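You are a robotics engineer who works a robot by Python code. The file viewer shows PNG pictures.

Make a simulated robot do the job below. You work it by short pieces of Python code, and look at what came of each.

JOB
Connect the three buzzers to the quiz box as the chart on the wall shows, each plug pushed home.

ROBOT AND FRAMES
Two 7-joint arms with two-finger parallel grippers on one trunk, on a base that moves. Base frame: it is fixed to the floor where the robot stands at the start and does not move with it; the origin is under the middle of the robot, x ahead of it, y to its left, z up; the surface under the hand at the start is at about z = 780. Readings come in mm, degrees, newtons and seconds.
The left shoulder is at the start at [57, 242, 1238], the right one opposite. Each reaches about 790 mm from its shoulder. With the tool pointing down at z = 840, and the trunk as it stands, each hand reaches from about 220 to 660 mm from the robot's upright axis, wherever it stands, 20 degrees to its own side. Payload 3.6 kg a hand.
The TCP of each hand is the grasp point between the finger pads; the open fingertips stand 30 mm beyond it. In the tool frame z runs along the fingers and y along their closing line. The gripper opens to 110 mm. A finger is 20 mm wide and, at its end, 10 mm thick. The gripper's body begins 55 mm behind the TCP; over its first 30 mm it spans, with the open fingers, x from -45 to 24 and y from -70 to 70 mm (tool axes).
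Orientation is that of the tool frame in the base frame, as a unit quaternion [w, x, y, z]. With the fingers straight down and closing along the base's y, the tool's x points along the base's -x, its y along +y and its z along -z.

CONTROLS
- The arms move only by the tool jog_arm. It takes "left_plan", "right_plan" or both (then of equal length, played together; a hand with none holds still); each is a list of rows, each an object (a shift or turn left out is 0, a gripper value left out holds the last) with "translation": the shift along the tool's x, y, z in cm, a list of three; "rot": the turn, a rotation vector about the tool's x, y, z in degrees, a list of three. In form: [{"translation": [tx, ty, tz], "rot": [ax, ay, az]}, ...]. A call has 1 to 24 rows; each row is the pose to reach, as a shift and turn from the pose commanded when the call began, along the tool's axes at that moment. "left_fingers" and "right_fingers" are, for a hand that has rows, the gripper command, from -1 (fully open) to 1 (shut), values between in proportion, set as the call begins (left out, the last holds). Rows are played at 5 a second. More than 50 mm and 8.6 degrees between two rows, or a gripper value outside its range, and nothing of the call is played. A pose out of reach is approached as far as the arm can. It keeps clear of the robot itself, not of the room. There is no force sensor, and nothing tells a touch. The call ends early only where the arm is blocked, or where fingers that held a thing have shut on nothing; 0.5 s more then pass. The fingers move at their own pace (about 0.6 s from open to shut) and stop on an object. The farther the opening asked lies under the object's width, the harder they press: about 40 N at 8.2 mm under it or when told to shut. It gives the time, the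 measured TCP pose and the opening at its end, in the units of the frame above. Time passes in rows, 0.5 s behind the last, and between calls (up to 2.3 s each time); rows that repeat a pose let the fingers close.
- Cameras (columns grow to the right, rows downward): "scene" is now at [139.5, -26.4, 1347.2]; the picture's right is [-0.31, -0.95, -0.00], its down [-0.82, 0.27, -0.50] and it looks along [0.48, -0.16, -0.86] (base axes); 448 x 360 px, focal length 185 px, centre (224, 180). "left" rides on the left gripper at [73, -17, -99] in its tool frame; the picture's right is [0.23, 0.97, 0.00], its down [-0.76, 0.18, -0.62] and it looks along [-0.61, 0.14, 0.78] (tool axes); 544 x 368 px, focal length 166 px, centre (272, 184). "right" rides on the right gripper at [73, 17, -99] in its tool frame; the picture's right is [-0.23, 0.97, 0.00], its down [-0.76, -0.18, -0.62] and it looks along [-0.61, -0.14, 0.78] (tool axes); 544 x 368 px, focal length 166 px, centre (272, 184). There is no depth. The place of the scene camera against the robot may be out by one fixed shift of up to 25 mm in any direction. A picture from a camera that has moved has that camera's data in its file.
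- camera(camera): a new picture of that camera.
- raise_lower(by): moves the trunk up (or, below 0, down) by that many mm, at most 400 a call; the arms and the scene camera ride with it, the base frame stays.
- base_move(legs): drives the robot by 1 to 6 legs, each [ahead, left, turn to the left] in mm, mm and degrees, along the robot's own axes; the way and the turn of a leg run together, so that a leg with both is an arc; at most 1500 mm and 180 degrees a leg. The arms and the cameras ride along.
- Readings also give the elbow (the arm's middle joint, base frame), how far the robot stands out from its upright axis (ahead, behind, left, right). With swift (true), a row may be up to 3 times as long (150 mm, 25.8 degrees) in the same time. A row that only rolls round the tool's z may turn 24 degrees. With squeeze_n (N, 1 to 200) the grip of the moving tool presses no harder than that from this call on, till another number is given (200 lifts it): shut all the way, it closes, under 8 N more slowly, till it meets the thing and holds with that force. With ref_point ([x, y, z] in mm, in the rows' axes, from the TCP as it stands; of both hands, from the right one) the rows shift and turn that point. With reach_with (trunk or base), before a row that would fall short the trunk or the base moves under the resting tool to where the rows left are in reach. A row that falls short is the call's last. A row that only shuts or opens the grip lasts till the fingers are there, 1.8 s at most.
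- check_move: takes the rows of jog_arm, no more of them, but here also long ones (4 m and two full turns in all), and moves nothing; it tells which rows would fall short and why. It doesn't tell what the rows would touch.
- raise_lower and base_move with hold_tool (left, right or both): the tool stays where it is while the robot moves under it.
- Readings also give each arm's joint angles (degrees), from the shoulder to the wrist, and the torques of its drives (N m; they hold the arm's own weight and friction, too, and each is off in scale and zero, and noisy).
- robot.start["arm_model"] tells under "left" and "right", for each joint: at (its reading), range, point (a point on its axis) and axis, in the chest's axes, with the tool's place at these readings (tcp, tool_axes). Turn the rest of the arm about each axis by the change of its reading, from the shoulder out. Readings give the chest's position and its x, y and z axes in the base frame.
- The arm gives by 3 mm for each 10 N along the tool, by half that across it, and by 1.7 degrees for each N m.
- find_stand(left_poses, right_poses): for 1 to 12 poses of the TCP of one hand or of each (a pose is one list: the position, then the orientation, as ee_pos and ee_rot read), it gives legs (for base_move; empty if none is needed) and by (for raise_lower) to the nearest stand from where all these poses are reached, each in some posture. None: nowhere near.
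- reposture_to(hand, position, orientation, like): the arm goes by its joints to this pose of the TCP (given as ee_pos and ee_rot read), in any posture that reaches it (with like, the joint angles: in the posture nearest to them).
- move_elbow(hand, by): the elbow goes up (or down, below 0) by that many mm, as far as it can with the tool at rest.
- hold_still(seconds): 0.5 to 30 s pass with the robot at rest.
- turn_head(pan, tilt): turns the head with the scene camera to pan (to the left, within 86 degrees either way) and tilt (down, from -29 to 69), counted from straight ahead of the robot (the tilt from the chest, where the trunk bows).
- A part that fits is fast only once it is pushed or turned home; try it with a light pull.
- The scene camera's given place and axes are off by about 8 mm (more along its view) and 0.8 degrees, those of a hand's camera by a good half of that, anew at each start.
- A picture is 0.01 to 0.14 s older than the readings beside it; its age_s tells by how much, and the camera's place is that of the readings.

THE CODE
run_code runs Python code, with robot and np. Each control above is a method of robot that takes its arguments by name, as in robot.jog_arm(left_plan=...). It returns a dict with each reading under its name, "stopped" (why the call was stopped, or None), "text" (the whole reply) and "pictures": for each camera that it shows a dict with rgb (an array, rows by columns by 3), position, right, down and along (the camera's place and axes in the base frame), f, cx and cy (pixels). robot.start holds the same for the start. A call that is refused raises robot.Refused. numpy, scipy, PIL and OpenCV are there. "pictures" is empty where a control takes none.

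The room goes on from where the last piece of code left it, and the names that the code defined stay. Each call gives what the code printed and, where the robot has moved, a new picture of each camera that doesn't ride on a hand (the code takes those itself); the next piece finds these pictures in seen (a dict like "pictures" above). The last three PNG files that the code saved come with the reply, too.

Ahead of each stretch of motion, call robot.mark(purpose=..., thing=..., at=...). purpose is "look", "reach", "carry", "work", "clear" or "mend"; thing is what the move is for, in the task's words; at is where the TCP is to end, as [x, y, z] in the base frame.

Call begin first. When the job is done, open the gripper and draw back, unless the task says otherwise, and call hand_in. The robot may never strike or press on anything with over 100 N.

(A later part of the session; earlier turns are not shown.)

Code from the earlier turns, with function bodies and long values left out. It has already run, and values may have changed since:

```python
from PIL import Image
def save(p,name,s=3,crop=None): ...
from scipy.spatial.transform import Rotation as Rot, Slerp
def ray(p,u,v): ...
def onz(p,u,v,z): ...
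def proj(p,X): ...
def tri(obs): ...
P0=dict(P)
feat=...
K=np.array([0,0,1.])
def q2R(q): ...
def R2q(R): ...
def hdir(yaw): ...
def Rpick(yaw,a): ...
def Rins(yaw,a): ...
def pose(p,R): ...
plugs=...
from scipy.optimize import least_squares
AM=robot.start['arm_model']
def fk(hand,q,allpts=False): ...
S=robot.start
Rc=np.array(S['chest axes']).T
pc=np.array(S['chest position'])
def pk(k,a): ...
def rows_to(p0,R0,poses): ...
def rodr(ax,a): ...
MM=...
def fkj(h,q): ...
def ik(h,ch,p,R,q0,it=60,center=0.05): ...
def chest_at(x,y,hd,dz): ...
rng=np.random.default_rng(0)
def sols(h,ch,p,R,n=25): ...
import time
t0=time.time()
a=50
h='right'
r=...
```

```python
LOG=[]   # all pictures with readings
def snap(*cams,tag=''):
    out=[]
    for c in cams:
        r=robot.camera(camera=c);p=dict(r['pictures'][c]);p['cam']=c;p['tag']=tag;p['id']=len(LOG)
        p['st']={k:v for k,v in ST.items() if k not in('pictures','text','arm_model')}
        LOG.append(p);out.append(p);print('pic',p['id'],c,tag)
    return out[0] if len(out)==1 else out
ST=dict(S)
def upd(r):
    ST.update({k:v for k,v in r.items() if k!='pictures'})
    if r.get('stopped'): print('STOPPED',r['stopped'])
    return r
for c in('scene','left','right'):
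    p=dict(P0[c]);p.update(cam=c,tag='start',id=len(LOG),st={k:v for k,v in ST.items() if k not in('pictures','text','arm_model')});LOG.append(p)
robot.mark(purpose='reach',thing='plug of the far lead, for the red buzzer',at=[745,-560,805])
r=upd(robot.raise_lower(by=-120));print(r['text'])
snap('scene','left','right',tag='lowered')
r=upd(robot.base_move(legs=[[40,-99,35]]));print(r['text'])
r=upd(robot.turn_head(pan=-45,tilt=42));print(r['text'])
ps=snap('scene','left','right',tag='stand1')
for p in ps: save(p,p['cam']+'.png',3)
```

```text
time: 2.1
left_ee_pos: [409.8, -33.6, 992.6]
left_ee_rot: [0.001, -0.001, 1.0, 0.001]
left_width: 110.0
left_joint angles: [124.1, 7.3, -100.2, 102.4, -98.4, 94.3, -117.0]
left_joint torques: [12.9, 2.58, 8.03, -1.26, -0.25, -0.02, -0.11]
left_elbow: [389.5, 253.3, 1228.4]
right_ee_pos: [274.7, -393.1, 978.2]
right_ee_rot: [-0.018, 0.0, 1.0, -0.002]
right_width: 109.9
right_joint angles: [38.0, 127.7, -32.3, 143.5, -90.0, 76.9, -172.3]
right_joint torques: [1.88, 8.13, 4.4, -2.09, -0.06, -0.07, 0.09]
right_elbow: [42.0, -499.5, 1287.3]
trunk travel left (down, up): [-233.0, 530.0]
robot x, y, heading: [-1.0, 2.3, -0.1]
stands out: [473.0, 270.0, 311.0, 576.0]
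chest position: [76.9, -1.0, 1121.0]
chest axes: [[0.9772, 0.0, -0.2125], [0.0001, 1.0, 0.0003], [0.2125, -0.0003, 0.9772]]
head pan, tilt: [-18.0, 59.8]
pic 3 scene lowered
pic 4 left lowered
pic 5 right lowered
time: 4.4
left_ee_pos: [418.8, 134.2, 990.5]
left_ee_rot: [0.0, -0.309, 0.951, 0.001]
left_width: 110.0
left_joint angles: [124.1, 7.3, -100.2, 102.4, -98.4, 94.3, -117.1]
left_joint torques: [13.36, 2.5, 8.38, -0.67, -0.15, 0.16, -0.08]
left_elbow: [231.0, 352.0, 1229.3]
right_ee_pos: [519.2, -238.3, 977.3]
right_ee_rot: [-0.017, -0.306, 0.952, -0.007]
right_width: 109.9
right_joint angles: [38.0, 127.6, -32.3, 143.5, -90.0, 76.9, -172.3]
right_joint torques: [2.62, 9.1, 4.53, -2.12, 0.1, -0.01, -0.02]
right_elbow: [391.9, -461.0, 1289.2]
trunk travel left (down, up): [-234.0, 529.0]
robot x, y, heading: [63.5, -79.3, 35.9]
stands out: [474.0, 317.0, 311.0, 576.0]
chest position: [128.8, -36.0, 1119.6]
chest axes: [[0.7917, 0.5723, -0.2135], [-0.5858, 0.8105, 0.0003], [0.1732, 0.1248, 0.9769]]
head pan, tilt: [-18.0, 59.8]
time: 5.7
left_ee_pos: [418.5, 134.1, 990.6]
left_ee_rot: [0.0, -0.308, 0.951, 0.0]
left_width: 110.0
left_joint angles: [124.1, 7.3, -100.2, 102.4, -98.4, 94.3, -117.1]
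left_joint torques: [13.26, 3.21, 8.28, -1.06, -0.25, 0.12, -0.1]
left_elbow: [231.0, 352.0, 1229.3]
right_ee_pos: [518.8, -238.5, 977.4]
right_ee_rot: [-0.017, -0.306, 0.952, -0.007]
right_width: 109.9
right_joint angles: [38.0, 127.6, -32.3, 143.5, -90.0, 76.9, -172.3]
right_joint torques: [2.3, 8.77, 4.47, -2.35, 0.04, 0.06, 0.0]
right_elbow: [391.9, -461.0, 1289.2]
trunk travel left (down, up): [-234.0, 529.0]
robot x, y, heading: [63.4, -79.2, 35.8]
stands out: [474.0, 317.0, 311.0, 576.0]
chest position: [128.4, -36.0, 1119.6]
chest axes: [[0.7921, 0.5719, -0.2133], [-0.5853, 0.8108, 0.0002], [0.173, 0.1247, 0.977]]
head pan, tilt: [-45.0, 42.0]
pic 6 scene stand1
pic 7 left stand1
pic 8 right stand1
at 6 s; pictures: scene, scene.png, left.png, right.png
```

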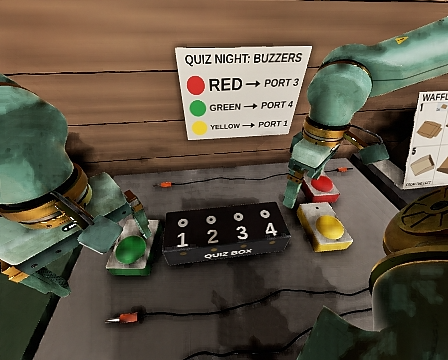

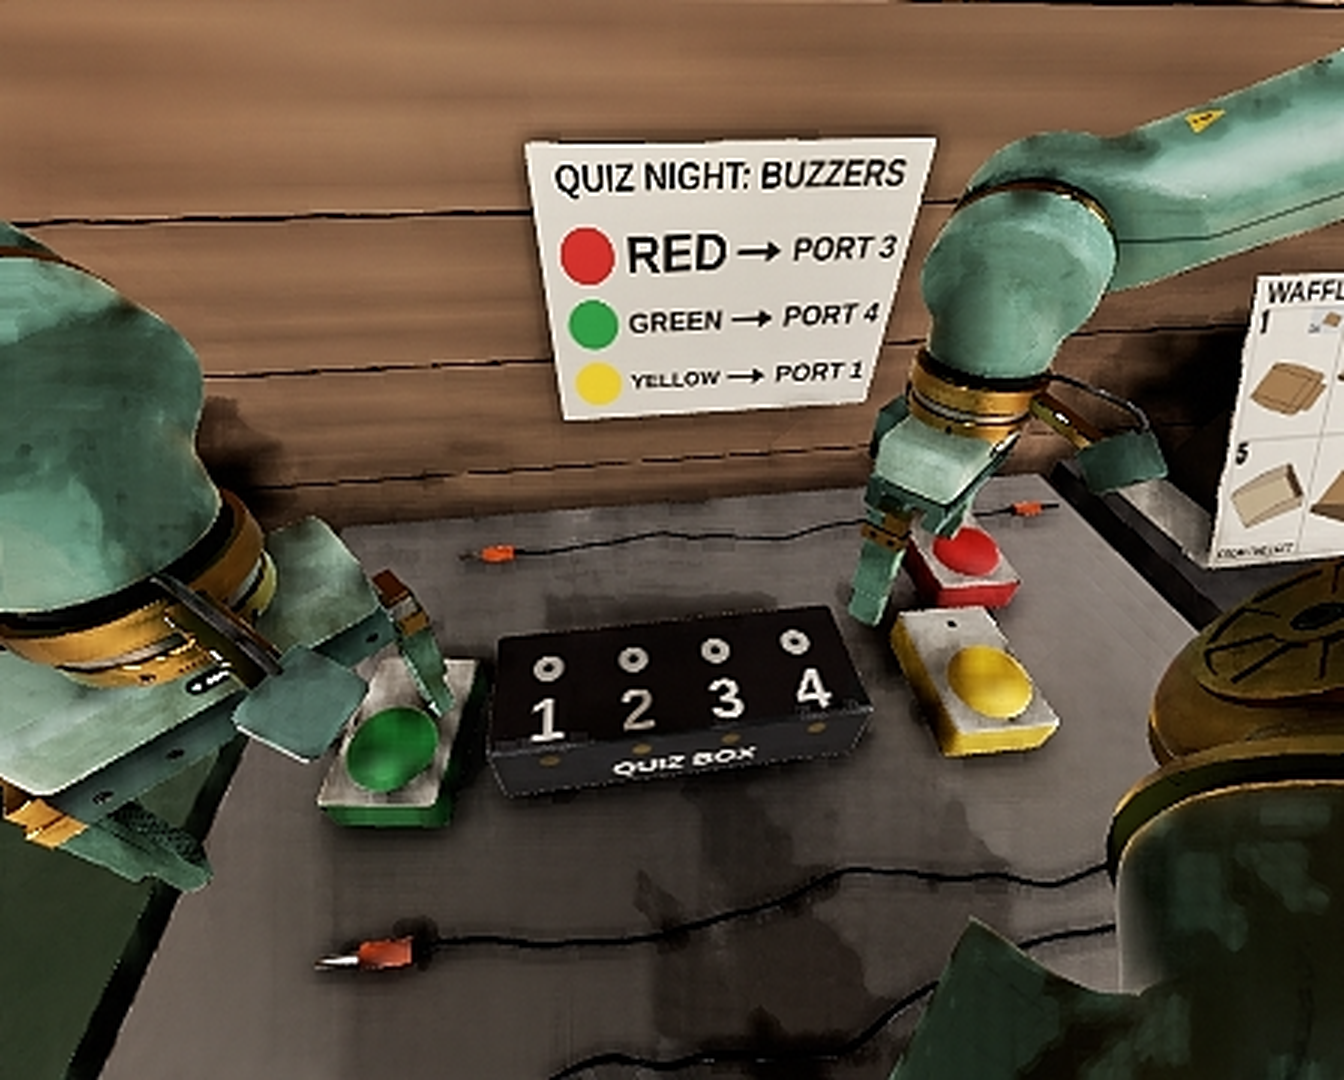

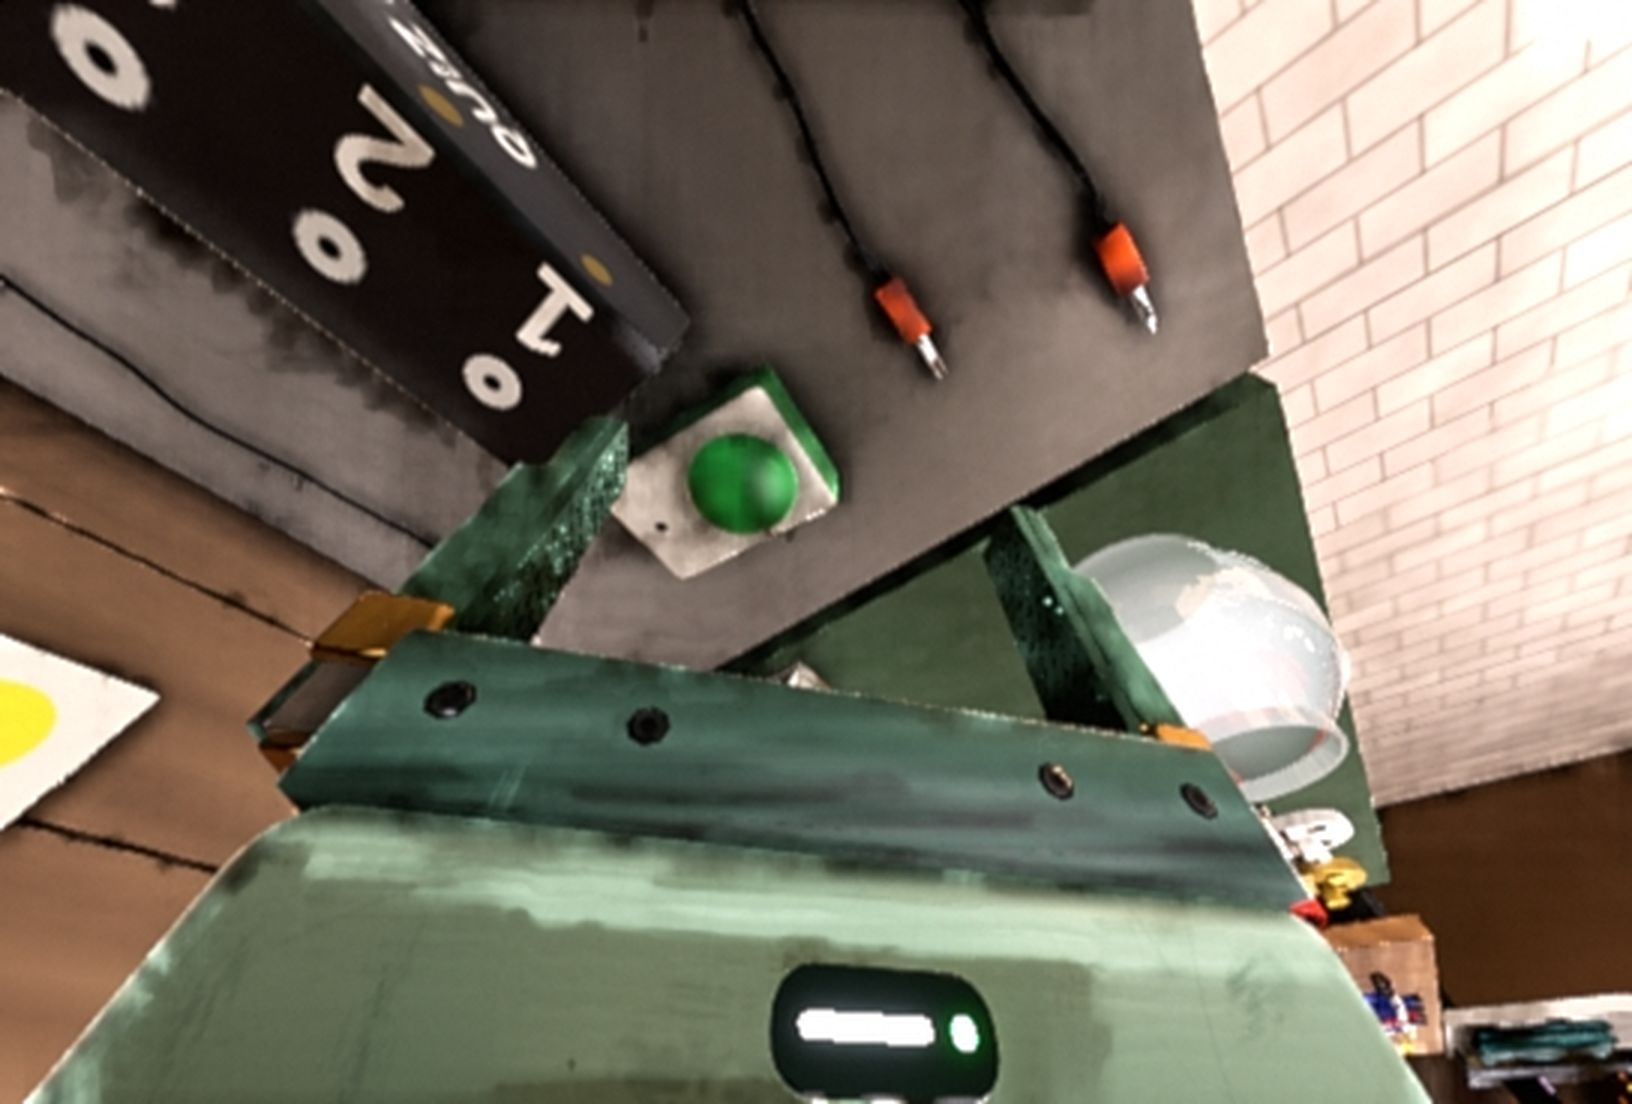

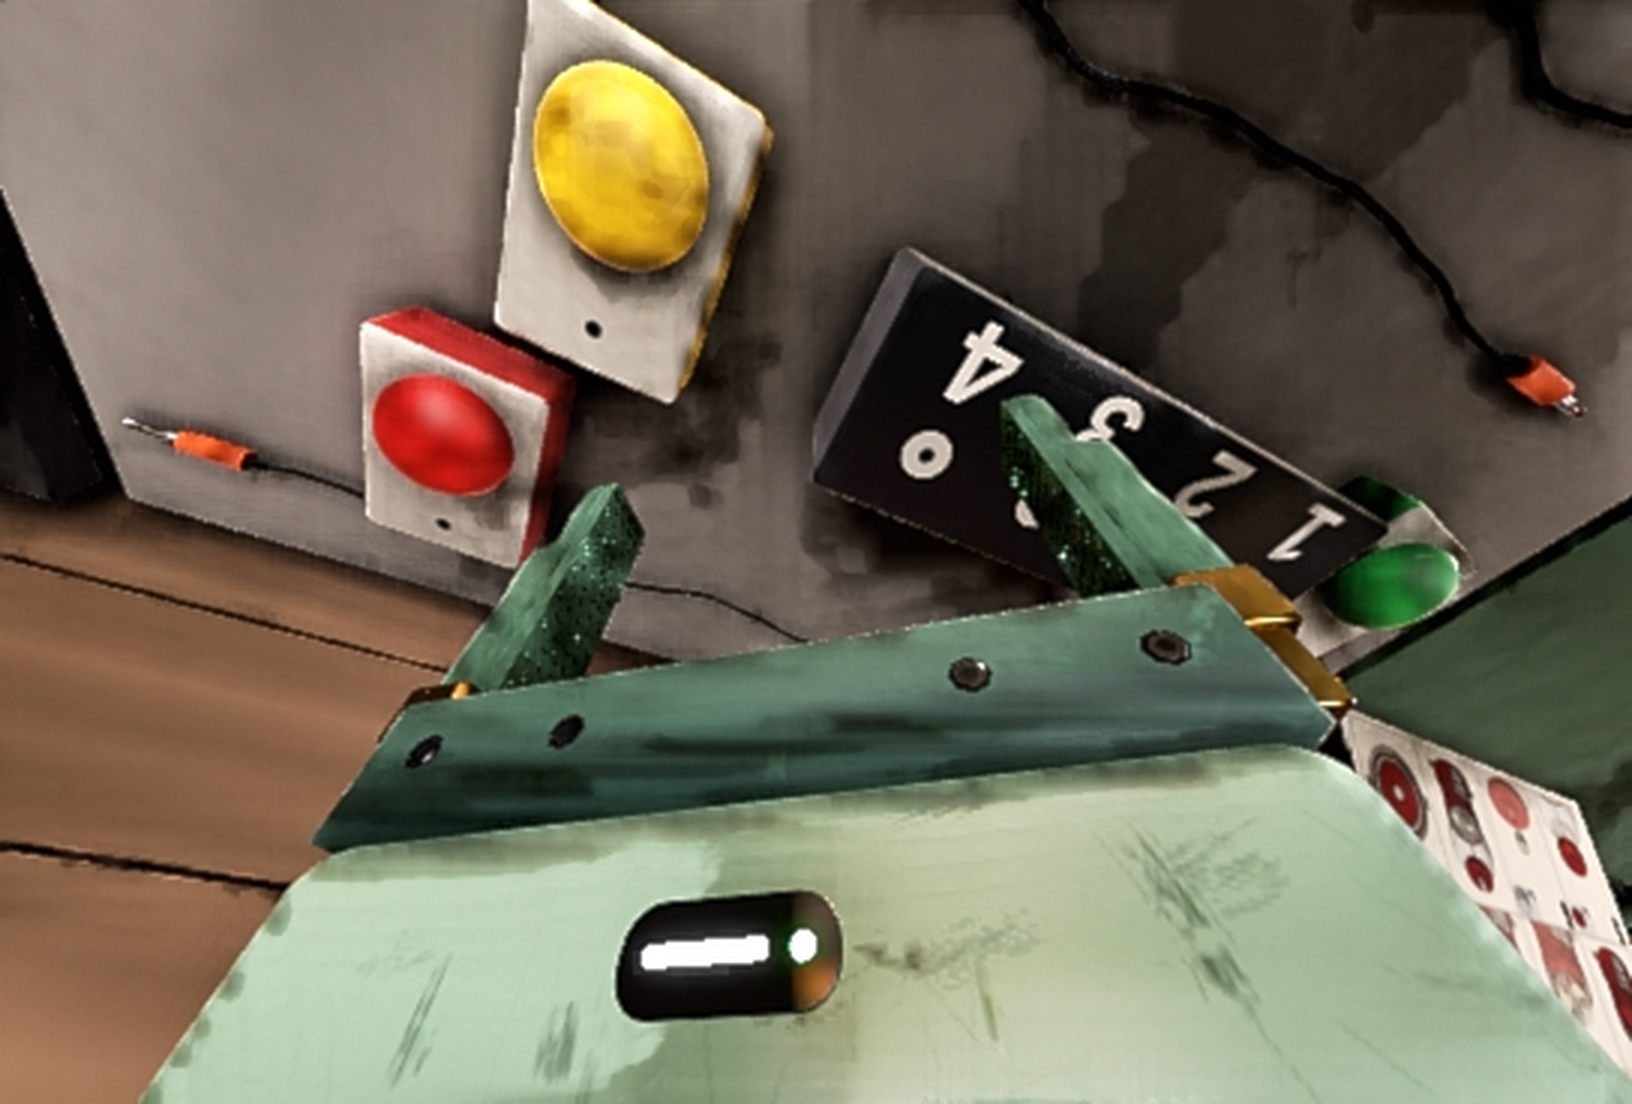

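```python
for i in(3,4,5): save(LOG[i],'v%d.png'%i,3)
```

```text
at 6 s; pictures: v3.png, v4.png, v5.png
```

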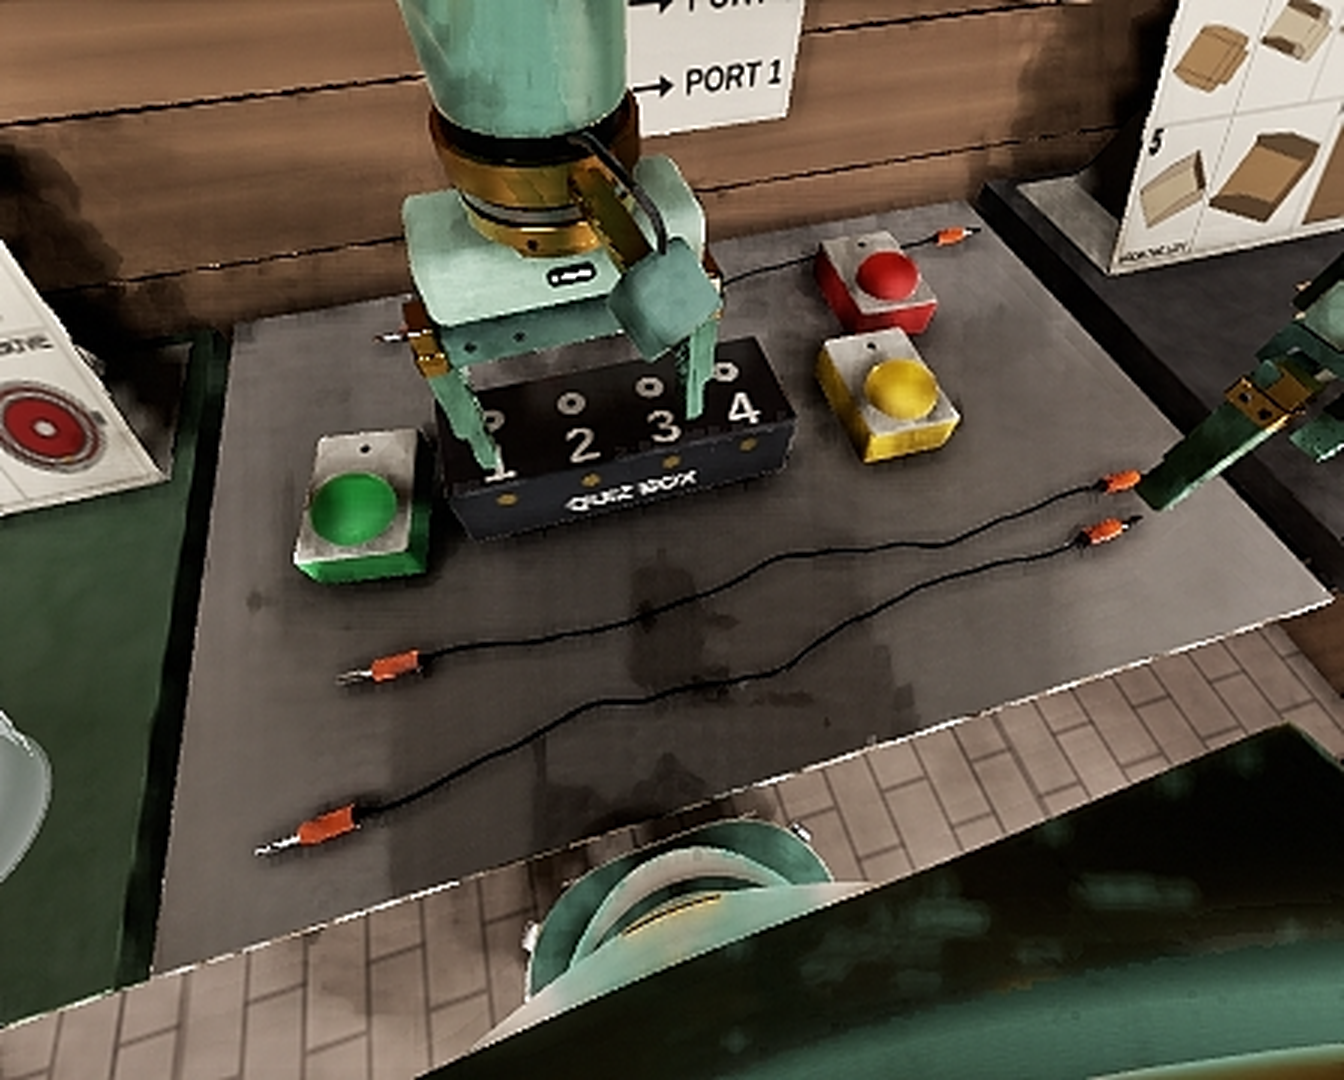

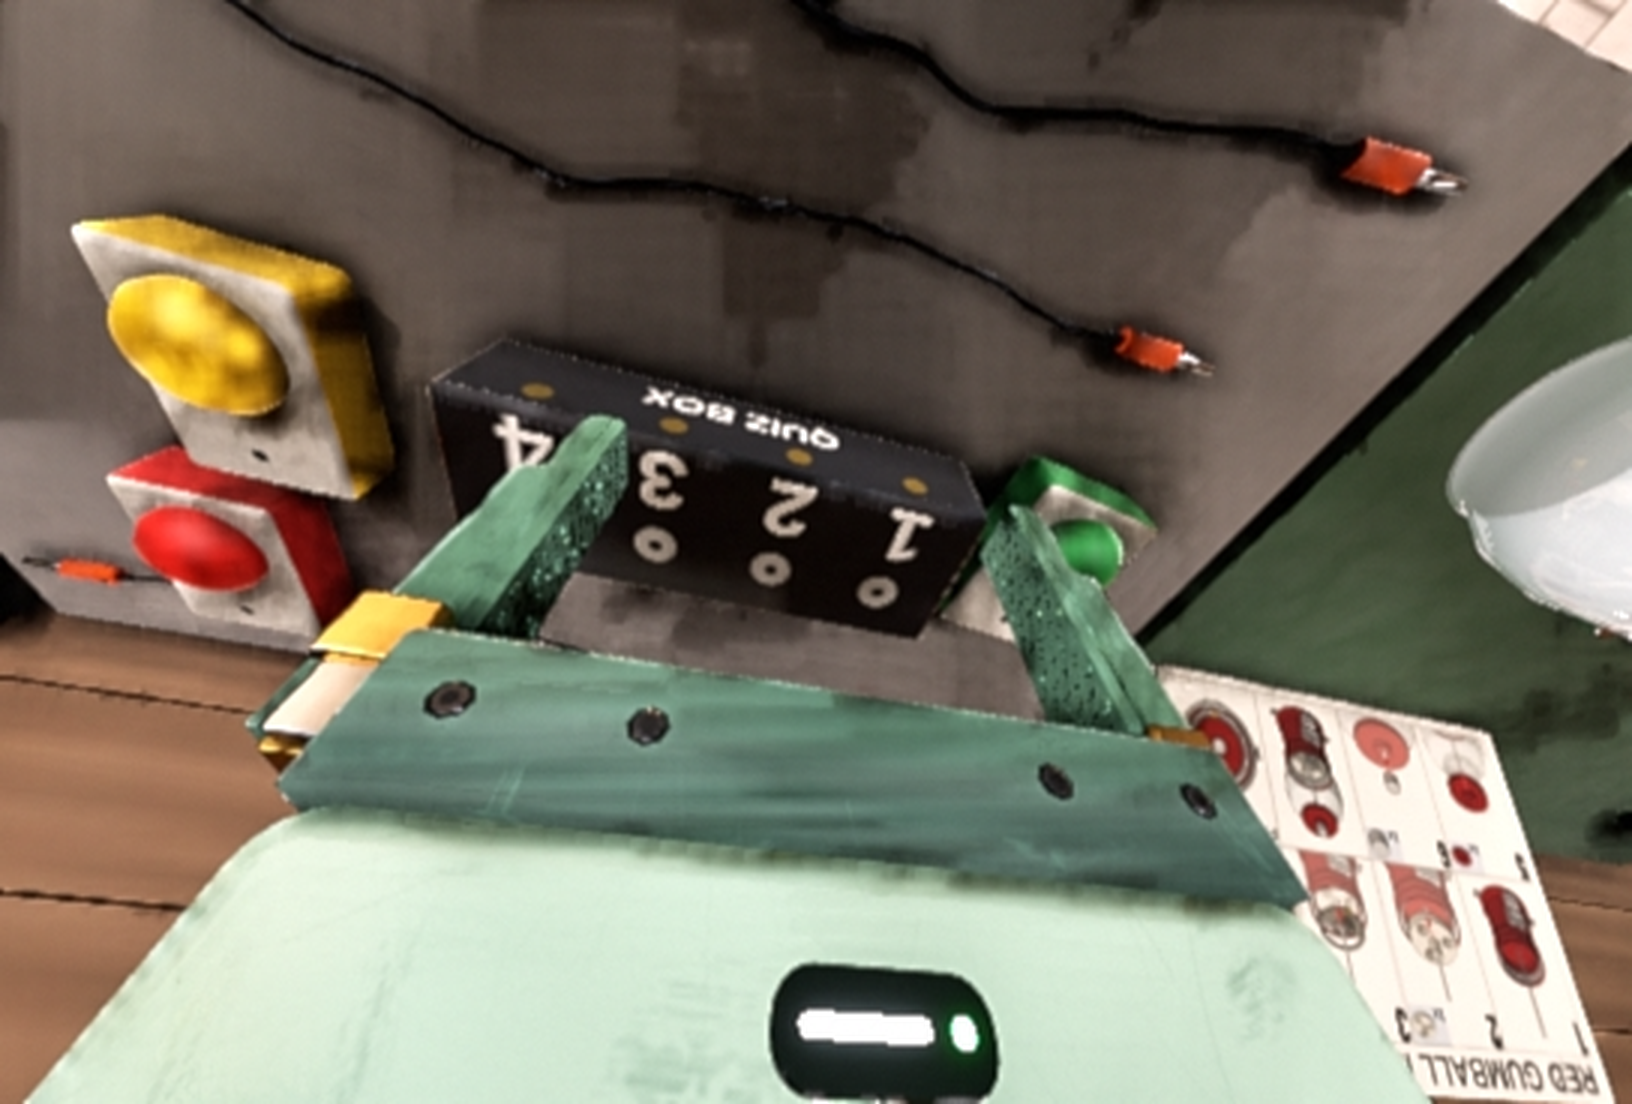

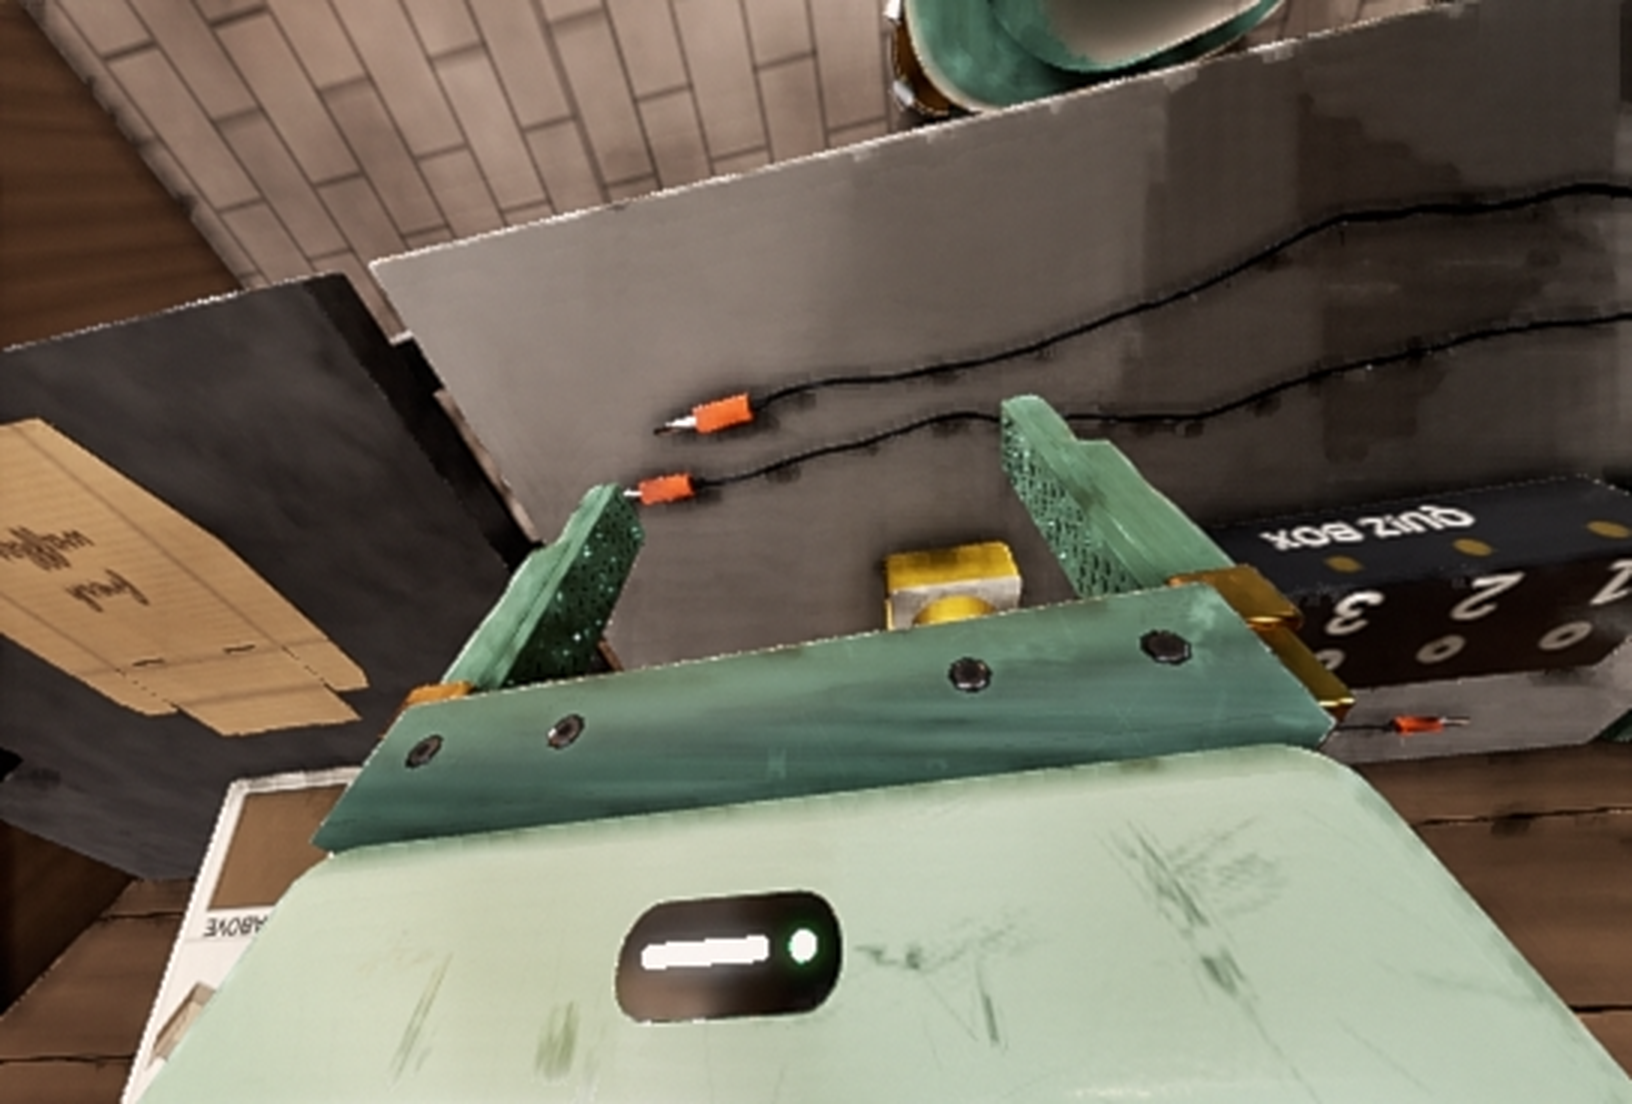

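```python
import cv2
from scipy import ndimage as ndi
def patch(p,u,v,r,s=8):
    xs=u-0.5+np.arange(-r*s,r*s+1)/s; ys=v-0.5+np.arange(-r*s,r*s+1)/s
    X,Y=np.meshgrid(xs,ys)
    return cv2.remap(np.asarray(p['rgb']).astype(np.float32),X.astype(np.float32),Y.astype(np.float32),cv2.INTER_CUBIC,borderMode=cv2.BORDER_REPLICATE),X+0.5,Y+0.5
def refine(p,u,v,kind):
    r={'dark':9,'lamp':14,'plug':40}[kind];s=8 if kind!='plug' else 4
    im,X,Y=patch(p,u,v,r,s);c=r*s;D=np.hypot(X-u,Y-v)
    if kind=='dark':
        g=-im.mean(2);near=D<1.3;k=np.argmax(np.where(near,g,-1e9));top=g.flat[k];bg=np.percentile(g[D<6],15);th=(top+bg)/2
    elif kind=='lamp':
        g=im[...,0]-im[...,2];near=D<1.5;k=np.argmax(np.where(near,g,-1e9));top=g.flat[k];bg=np.percentile(g,30);th=(top+bg)/2
    else:
        g=im[...,0]-im[...,2];near=D<2;k=np.argmax(np.where(near,g,-1e9));top=g.flat[k];bg=np.median(g);th=bg+(top-bg)*0.4
    L,n=ndi.label(g>th);m=L==L.flat[k]
    if m[0].any() or m[-1].any() or m[:,0].any() or m[:,-1].any(): return None
    return X[m].mean(),Y[m].mean()
def kind_of(k): return 'dark' if k in('p1','p2','p3','p4','gs','ys','rs') else 'lamp' if k[0]=='l' else 'plug' if k[1]=='_' and k[0] in 'ABC' and not k.endswith('t') else None
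OBS={}
def add(i,d,sc=3,sig=None,ref=True):
    for k,(u,v) in d.items():
        u,v=u/sc,v/sc;kd=kind_of(k);sg=0.7
        if kd and ref:
            r=refine(LOG[i],u,v,kd)
            if r is None or np.hypot(r[0]-u,r[1]-v)>2.5: print('norefine',i,k,r)
            else: u,v=r;sg=0.25 if kd!='plug' else 0.5
        OBS[(i,k)]=(u,v,sig or sg)
for k,f in feat.items():
    for c,uv in f.items(): add(['scene','left','right'].index(c),{k:uv})
add(0,dict(p4=(698,421),l1=(528,525),l4=(716,479),tFR=(1176,600),cBR=(754,202)))
add(1,dict(l1=(893,405),l4=(612,328),tFL=(1421,113)))
add(2,dict(l1=(1395,431),l2=(1299,447),l3=(1208,462),tFR=(486,232)))
add(3,dict(p2=(571,403),p3=(649,387),gs=(364,449),ys=(871,346),rs=(859,243),l1=(507,499),l2=(591,480),l3=(671,462),l4=(749,444),A_L=(326,825),B_L=(395,665),A_R=(1104,530),B_R=(1121,481),C_R=(951,236),tFR=(1334,599),cBR=(787,116)))
add(4,dict(p1=(877,591),p2=(770,569),p3=(655,544),ys=(261,456),rs=(246,609),l1=(914,486),l2=(798,457),l3=(674,425),l4=(538,391),A_L=(1388,165),B_L=(1150,349),C_R=(90,571)))
add(5,dict(p1=(1566,637),p2=(1440,651),l1=(1608,529),l2=(1473,547),l3=(1345,564),A_R=(723,414),B_R=(666,489),C_L=(1417,724),tFR=(369,264)))
add(6,dict(p1=(549,668),p2=(633,659),p3=(716,650),p4=(794,641),ys=(952,624),l1=(549,761),l4=(816,728),B_L=(386,953),C_L=(497,554),C_R=(1027,509),cBR=(865,401),cBL=(565,420)))
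add(7,dict(p1=(493,381),p2=(329,246),p3=(100,56),gs=(661,526),l1=(596,269),l2=(441,106),A_L=(1121,259),B_L=(903,311),tFL=(1268,355),cBL=(160,697)))
add(8,dict(p4=(926,455),ys=(593,328),rs=(443,524),B_L=(1541,382),C_R=(213,449)))
def camR(p): return np.stack([p['right'],p['down'],p['along']],1)
CAMS=['scene','left','right']
CAL={c:np.zeros(8) for c in CAMS};PTS={};DP={};SH=np.zeros(3)
def cor(p,cal=None,dp=None,sh=None):
    cal=CAL[p['cam']] if cal is None else cal
    dp=DP.get(p['id'],np.zeros(6)) if dp is None else dp
    sh=SH if sh is None else sh
    R=camR(p);o=np.array(p['position'])+R@(cal[:3]+dp[:3])
    if p['cam']=='scene': o=o+rodr(K,np.radians(p['st']['robot x, y, heading'][2]))@sh
    w=np.radians(cal[3:6]+dp[3:]);n=np.linalg.norm(w)
    if n>0:R=R@rodr(w/n,n)
    q=dict(p);q.update(position=o,right=R[:,0],down=R[:,1],along=R[:,2],f=p['f']*(1+cal[6]),k1=cal[7]);return q
def projk(p,X):
    d=np.array(X,float)-p['position'];z=d@p['along'];x=d@p['right']/z;y=d@p['down']/z;s=1+p.get('k1',0)*(x*x+y*y)
    return np.stack([p['cx']+p['f']*x*s,p['cy']+p['f']*y*s],-1)
EXTRA=[]
def BA(sf=1e-5,sk=1e-5,show=True,sp=0.4,sr=0.1):
    global SH
    ids=sorted({i for i,k in OBS});names=sorted({k for i,k in OBS if sum(1 for j,kk in OBS if kk==k)>=2})
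    X0=[PTS[k] if k in PTS else tri([(cor(LOG[i]),*OBS[(i,k)][:2]) for i in ids if (i,k) in OBS])[0] for k in names]
    per={i:([names.index(k) for (j,k) in OBS if j==i and k in names],np.array([OBS[(j,k)] for (j,k) in OBS if j==i and k in names])) for i in ids}
    ids=[i for i in ids if len(per[i][0])]
    x0=np.r_[np.concatenate([CAL[c] for c in CAMS]),SH,np.concatenate([DP.get(i,np.zeros(6)) for i in ids]),np.ravel(X0)]
    n=len(ids)
    def un(x): return x[:24].reshape(3,8),x[24:27],x[27:27+6*n].reshape(n,6),x[27+6*n:].reshape(-1,3)
    pr=np.array([[6,6,10,.6,.6,.6,sf,sk],[3.5,3.5,5,.4,.4,.4,sf,sk],[3.5,3.5,5,.4,.4,.4,sf,sk]])
    def res(x):
        cal,sh,dp,X=un(x);out=[]
        for j,i in enumerate(ids):
            p=LOG[i];q=cor(p,cal[CAMS.index(p['cam'])],dp[j],sh);ix,o=per[i]
            e=((projk(q,X[ix])-o[:,:2])/o[:,2:]).ravel()
            out.append(e/(1+(e/3)**2)**0.25)
        out+= [(cal/pr).ravel(),sh/12,(dp/np.array([sp]*3+[sr]*3)).ravel()]
        for f in EXTRA: out.append(f(cal,dict(zip(names,X))))
        return np.concatenate(out)
    s=least_squares(res,x0,x_scale='jac',max_nfev=30);cal,sh,dp,X=un(s.x)
    sd=un(np.sqrt(np.diag(np.linalg.inv(s.jac.T@s.jac))))
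    for j,c in enumerate(CAMS):CAL[c]=cal[j]
    SH=sh
    for j,i in enumerate(ids):DP[i]=dp[j]
    for k,x in zip(names,X):PTS[k]=x
    print('cost',round(2*s.cost),'dof',len(s.fun)-len(x0))
    if show:
      with np.printoptions(precision=2):
        for j,c in enumerate(CAMS):print(c,cal[j][:6],(cal[j][6:]*100),'+-',sd[0][j][:6])
        print('sh',sh,'dp rms',np.sqrt((dp**2).mean(0)))
        for k,x,e in zip(names,X,sd[3]):
            if show is True or k in show: print(k,x,e)
        for (i,k),o in OBS.items():
            if k in names:
                e=projk(cor(LOG[i]),PTS[k])-o[:2]
                if np.abs(e).max()>2.5*o[2]:print('  res',i,k,e)
BA(0.02,0.02);BA()
```

```text
norefine 4 rs None
cost 68 dof 149
scene [-12.95   5.35  12.02  -1.22   0.5    0.18] [-0.85 -0.44] +- [3.84 3.89 5.37 0.2  0.19 0.2 ]
left [-2.76 -3.34 -1.25 -0.24 -0.15 -0.39] [-0.5  -0.34] +- [1.35 2.2  3.09 0.19 0.2  0.19]
right [ 0.93  0.72 -1.81 -0.43  0.26  0.14] [-0.38  0.04] +- [2.12 2.28 3.4  0.22 0.21 0.19]
sh [-0.82  4.32  4.17] dp rms [0.09 0.17 0.12 0.06 0.03 0.03]
A_L [276.84 207.57 794.22] [1.4  1.74 3.89]
A_R [ 302.75 -457.23  794.77] [2.42 2.75 4.2 ]
B_L [377.74 155.83 790.34] [1.49 1.55 3.59]
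B_R [ 343.75 -512.36  792.85] [2.76 3.24 4.38]
C_L [759.17 103.21 788.2 ] [4.25 2.81 4.67]
C_R [ 731.71 -571.7   789.18] [5.91 6.5  6.26]
cBL [837.93   6.28 912.95] [10.88  3.03  5.78]
cBR [ 825.12 -356.17  912.45] [19.64 11.2  11.49]
gs [571.73 150.46 825.73] [2.39 1.97 3.76]
l1 [470.75  38.21 837.16] [1.75 1.44 3.4 ]
l2 [467.87 -32.18 837.52] [1.76 1.42 3.36]
l3 [ 465.37 -102.12  837.51] [1.84 1.51 3.37]
l4 [ 462.83 -172.31  837.15] [2.19 1.9  4.01]
p1 [540.87  35.71 856.9 ] [2.05 1.62 3.44]
p2 [538.03 -34.56 857.17] [2.05 1.6  3.39]
p3 [ 534.75 -104.54  857.93] [2.18 1.72 3.51]
p4 [ 532.15 -174.53  857.86] [2.16 1.88 3.4 ]
rs [ 698.25 -411.7   828.15] [3.81 3.43 4.21]
tFL [223.97 321.96 779.18] [3.43 6.43 8.26]
tFR [ 187.08 -615.9   780.77] [2.84 4.83 6.11]
ys [ 547.78 -342.66  827.36] [2.46 2.41 3.52]
  res 2 C_L [-1.61  0.23]
cost 72 dof 149
scene [-12.47   6.04   8.73  -1.23   0.48   0.19] [-0. -0.] +- [3.75 3.74 4.59 0.18 0.18 0.2 ]
left [-2.29 -3.33 -2.75 -0.1  -0.16 -0.36] [-0. -0.] +- [1.3  2.09 2.65 0.18 0.19 0.19]
right [ 1.67 -0.08 -1.64 -0.41  0.39  0.16] [-0.  0.] +- [1.97 2.23 2.92 0.21 0.19 0.19]
sh [-0.65  4.81  4.56] dp rms [0.11 0.16 0.17 0.06 0.04 0.03]
A_L [276.77 207.41 794.15] [1.33 1.67 3.81]
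A_R [ 302.91 -455.48  794.32] [2.41 2.36 4.16]
B_L [377.02 155.38 791.24] [1.4  1.49 3.52]
B_R [ 343.96 -510.42  792.02] [2.75 2.77 4.31]
C_L [756.15 102.33 789.17] [3.45 2.66 4.05]
C_R [ 733.35 -572.09  785.03] [5.31 5.54 5.52]
cBL [840.49   6.4  909.79] [10.99  3.04  5.6 ]
cBR [ 825.45 -355.89  909.61] [19.69 11.13 11.52]
gs [569.9  149.72 826.58] [2.12 1.89 3.56]
l1 [469.62  38.19 837.73] [1.6  1.41 3.34]
l2 [466.88 -31.95 837.84] [1.61 1.4  3.3 ]
l3 [ 464.44 -101.72  837.69] [1.7  1.48 3.32]
l4 [ 461.65 -171.48  837.79] [2.05 1.8  3.97]
p1 [539.51  35.67 857.34] [1.84 1.6  3.35]
p2 [536.86 -34.28 857.34] [1.84 1.58 3.31]
p3 [ 534.33 -104.25  857.06] [1.93 1.69 3.34]
p4 [ 531.11 -173.87  857.79] [1.98 1.77 3.39]
rs [ 697.   -409.82  827.04] [3.59 2.97 4.09]
tFL [225.78 318.7  782.28] [2.96 5.94 7.88]
tFR [ 187.84 -615.22  777.81] [2.74 4.29 5.57]
ys [ 546.82 -341.13  827.07] [2.35 2.11 3.48]
  res 2 C_L [-1.6  0.2]
at 6 s; pictures: none, as the robot has not moved
```

```python
from PIL import ImageDraw
def C(i): return cor(LOG[i])
def topview(p,c,z,half=100,s=4,grid=20):
    n=int(2*half*s);xs=c[0]+half-(np.arange(n)+.5)/s;ys=c[1]+half-(np.arange(n)+.5)/s
    Y,X=np.meshgrid(ys,xs);uv=proj(p,np.stack([X,Y,np.full_like(X,z)],-1))-0.5
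    im=cv2.remap(np.asarray(p['rgb']).astype(np.uint8),uv[...,0].astype(np.float32),uv[...,1].astype(np.float32),cv2.INTER_CUBIC)
    im=Image.fromarray(im);d=ImageDraw.Draw(im,'RGBA')
    for x in range(int((c[0]-half)//grid+1)*grid,int(c[0]+half),grid):
        v=(c[0]+half-x)*s;d.line([(0,v),(n,v)],fill=(0,255,255,60));d.text((2,v),str(x),fill=(0,255,255))
    for y in range(int((c[1]-half)//grid+1)*grid,int(c[1]+half),grid):
        u=(c[1]+half-y)*s;d.line([(u,0),(u,n)],fill=(0,255,255,60));d.text((u,2),str(y),fill=(0,255,255))
    return im
def hcat(ims):
    W=sum(i.width for i in ims);o=Image.new('RGB',(W,max(i.height for i in ims)));x=0
    for i in ims:o.paste(i,(x,0));x+=i.width
    return o
hcat([topview(C(i),(733,-572),789,70,4) for i in(8,4,6)]).save('a.png')
for i,uv,z,n in[(8,(125,497),780,'tBR'),(8,(640,662),780,'back'),(6,(1045,474),780,'tBR'),(6,(350,526),780,'back'),(1,(985,685),780,'tBL'),(1,(183,533),780,'tBR'),
  (8,(361,324),827,'red'),(8,(546,401),827,'red'),(8,(522,568),827,'red'),(8,(365,516),827,'red'),(8,(495,320),827,'yel'),(8,(673,404),827,'yel'),(8,(765,118),827,'yel'),
  (7,(758,386),827,'gr'),(7,(837,503),827,'gr'),(7,(684,579),827,'gr'),(6,(1211,567),780,'waffle sign'),(3,(1108,274),780,'waffle sign')]:
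    print(n,onz(C(i),uv[0]/3,uv[1]/3,z))
print('sign top',tri([(C(0),1079/3,51/3),(C(6),1258/3,275/3)]),tri([(C(0),1027/3,330/3),(C(6),1211/3,567/3),(C(3),1108/3,274/3)]))
def tool(p,h): return np.array(p['st'][h+'_ee_pos']),q2R(p['st'][h+'_ee_rot'])
def drawbox(d,p,T,lo,hi,s,off=(0,0),col=(255,0,0)):
    import itertools
    cs=list(itertools.product(*zip(lo,hi)))
    for a_ in cs:
        for b in cs:
            if a_<b and sum(x!=y for x,y in zip(a_,b))==1:
                d.line([tuple((proj(p,T[0]+T[1]@np.array(x))-off)*s) for x in(a_,b)],fill=col)
ims=[]
for i,h,cr in((3,'left',(110,10,270,170)),(6,'right',(250,40,410,220))):
    p=C(i);im=Image.fromarray(np.asarray(p['rgb']).astype(np.uint8)).crop(cr);im=im.resize((im.width*5,im.height*5),Image.LANCZOS);d=ImageDraw.Draw(im)
    T=tool(p,h);drawbox(d,p,T,(-45,-70,-85),(24,70,-55),5,cr[:2]);drawbox(d,p,T,(-10,55,-55),(10,65,30),5,cr[:2],(255,255,0));drawbox(d,p,T,(-10,-65,-55),(10,-55,30),5,cr[:2],(255,255,0))
    ims.append(im)
hcat(ims).save('b.png')
```

```text
tBR [ 805.5 -642.9  780. ]
back [ 836.8 -276.6  780. ]
tBR [ 803.9 -650.4  780. ]
back [849.4 293.1 780. ]
tBL [844.2 308.5 780. ]
tBR [ 804.8 -645.2  780. ]
red [ 587.5 -443.3  827. ]
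red [ 592.2 -358.8  827. ]
red [ 714.8 -363.5  827. ]
red [ 709.4 -453.8  827. ]
yel [ 560.7 -384.5  827. ]
yel [ 568.  -297.7  827. ]
yel [ 443.  -290.8  827. ]
gr [455.7 124.7 827. ]
gr [470.8 209.7 827. ]
gr [593.4 188.6 827. ]
waffle sign [ 605.6 -724.6  780. ]
waffle sign [ 611.4 -721.9  780. ]
sign top (array([ 737.6, -689.6, 1065.8]), [array([-0. , -0.3]), array([0.1, 0.3])]) (array([ 591.2, -692.3,  799.9]), [array([-0.2, -0.2]), array([-0.6,  0.1]), array([0.8, 0. ])])
at 6 s; pictures: a.png, b.png
```

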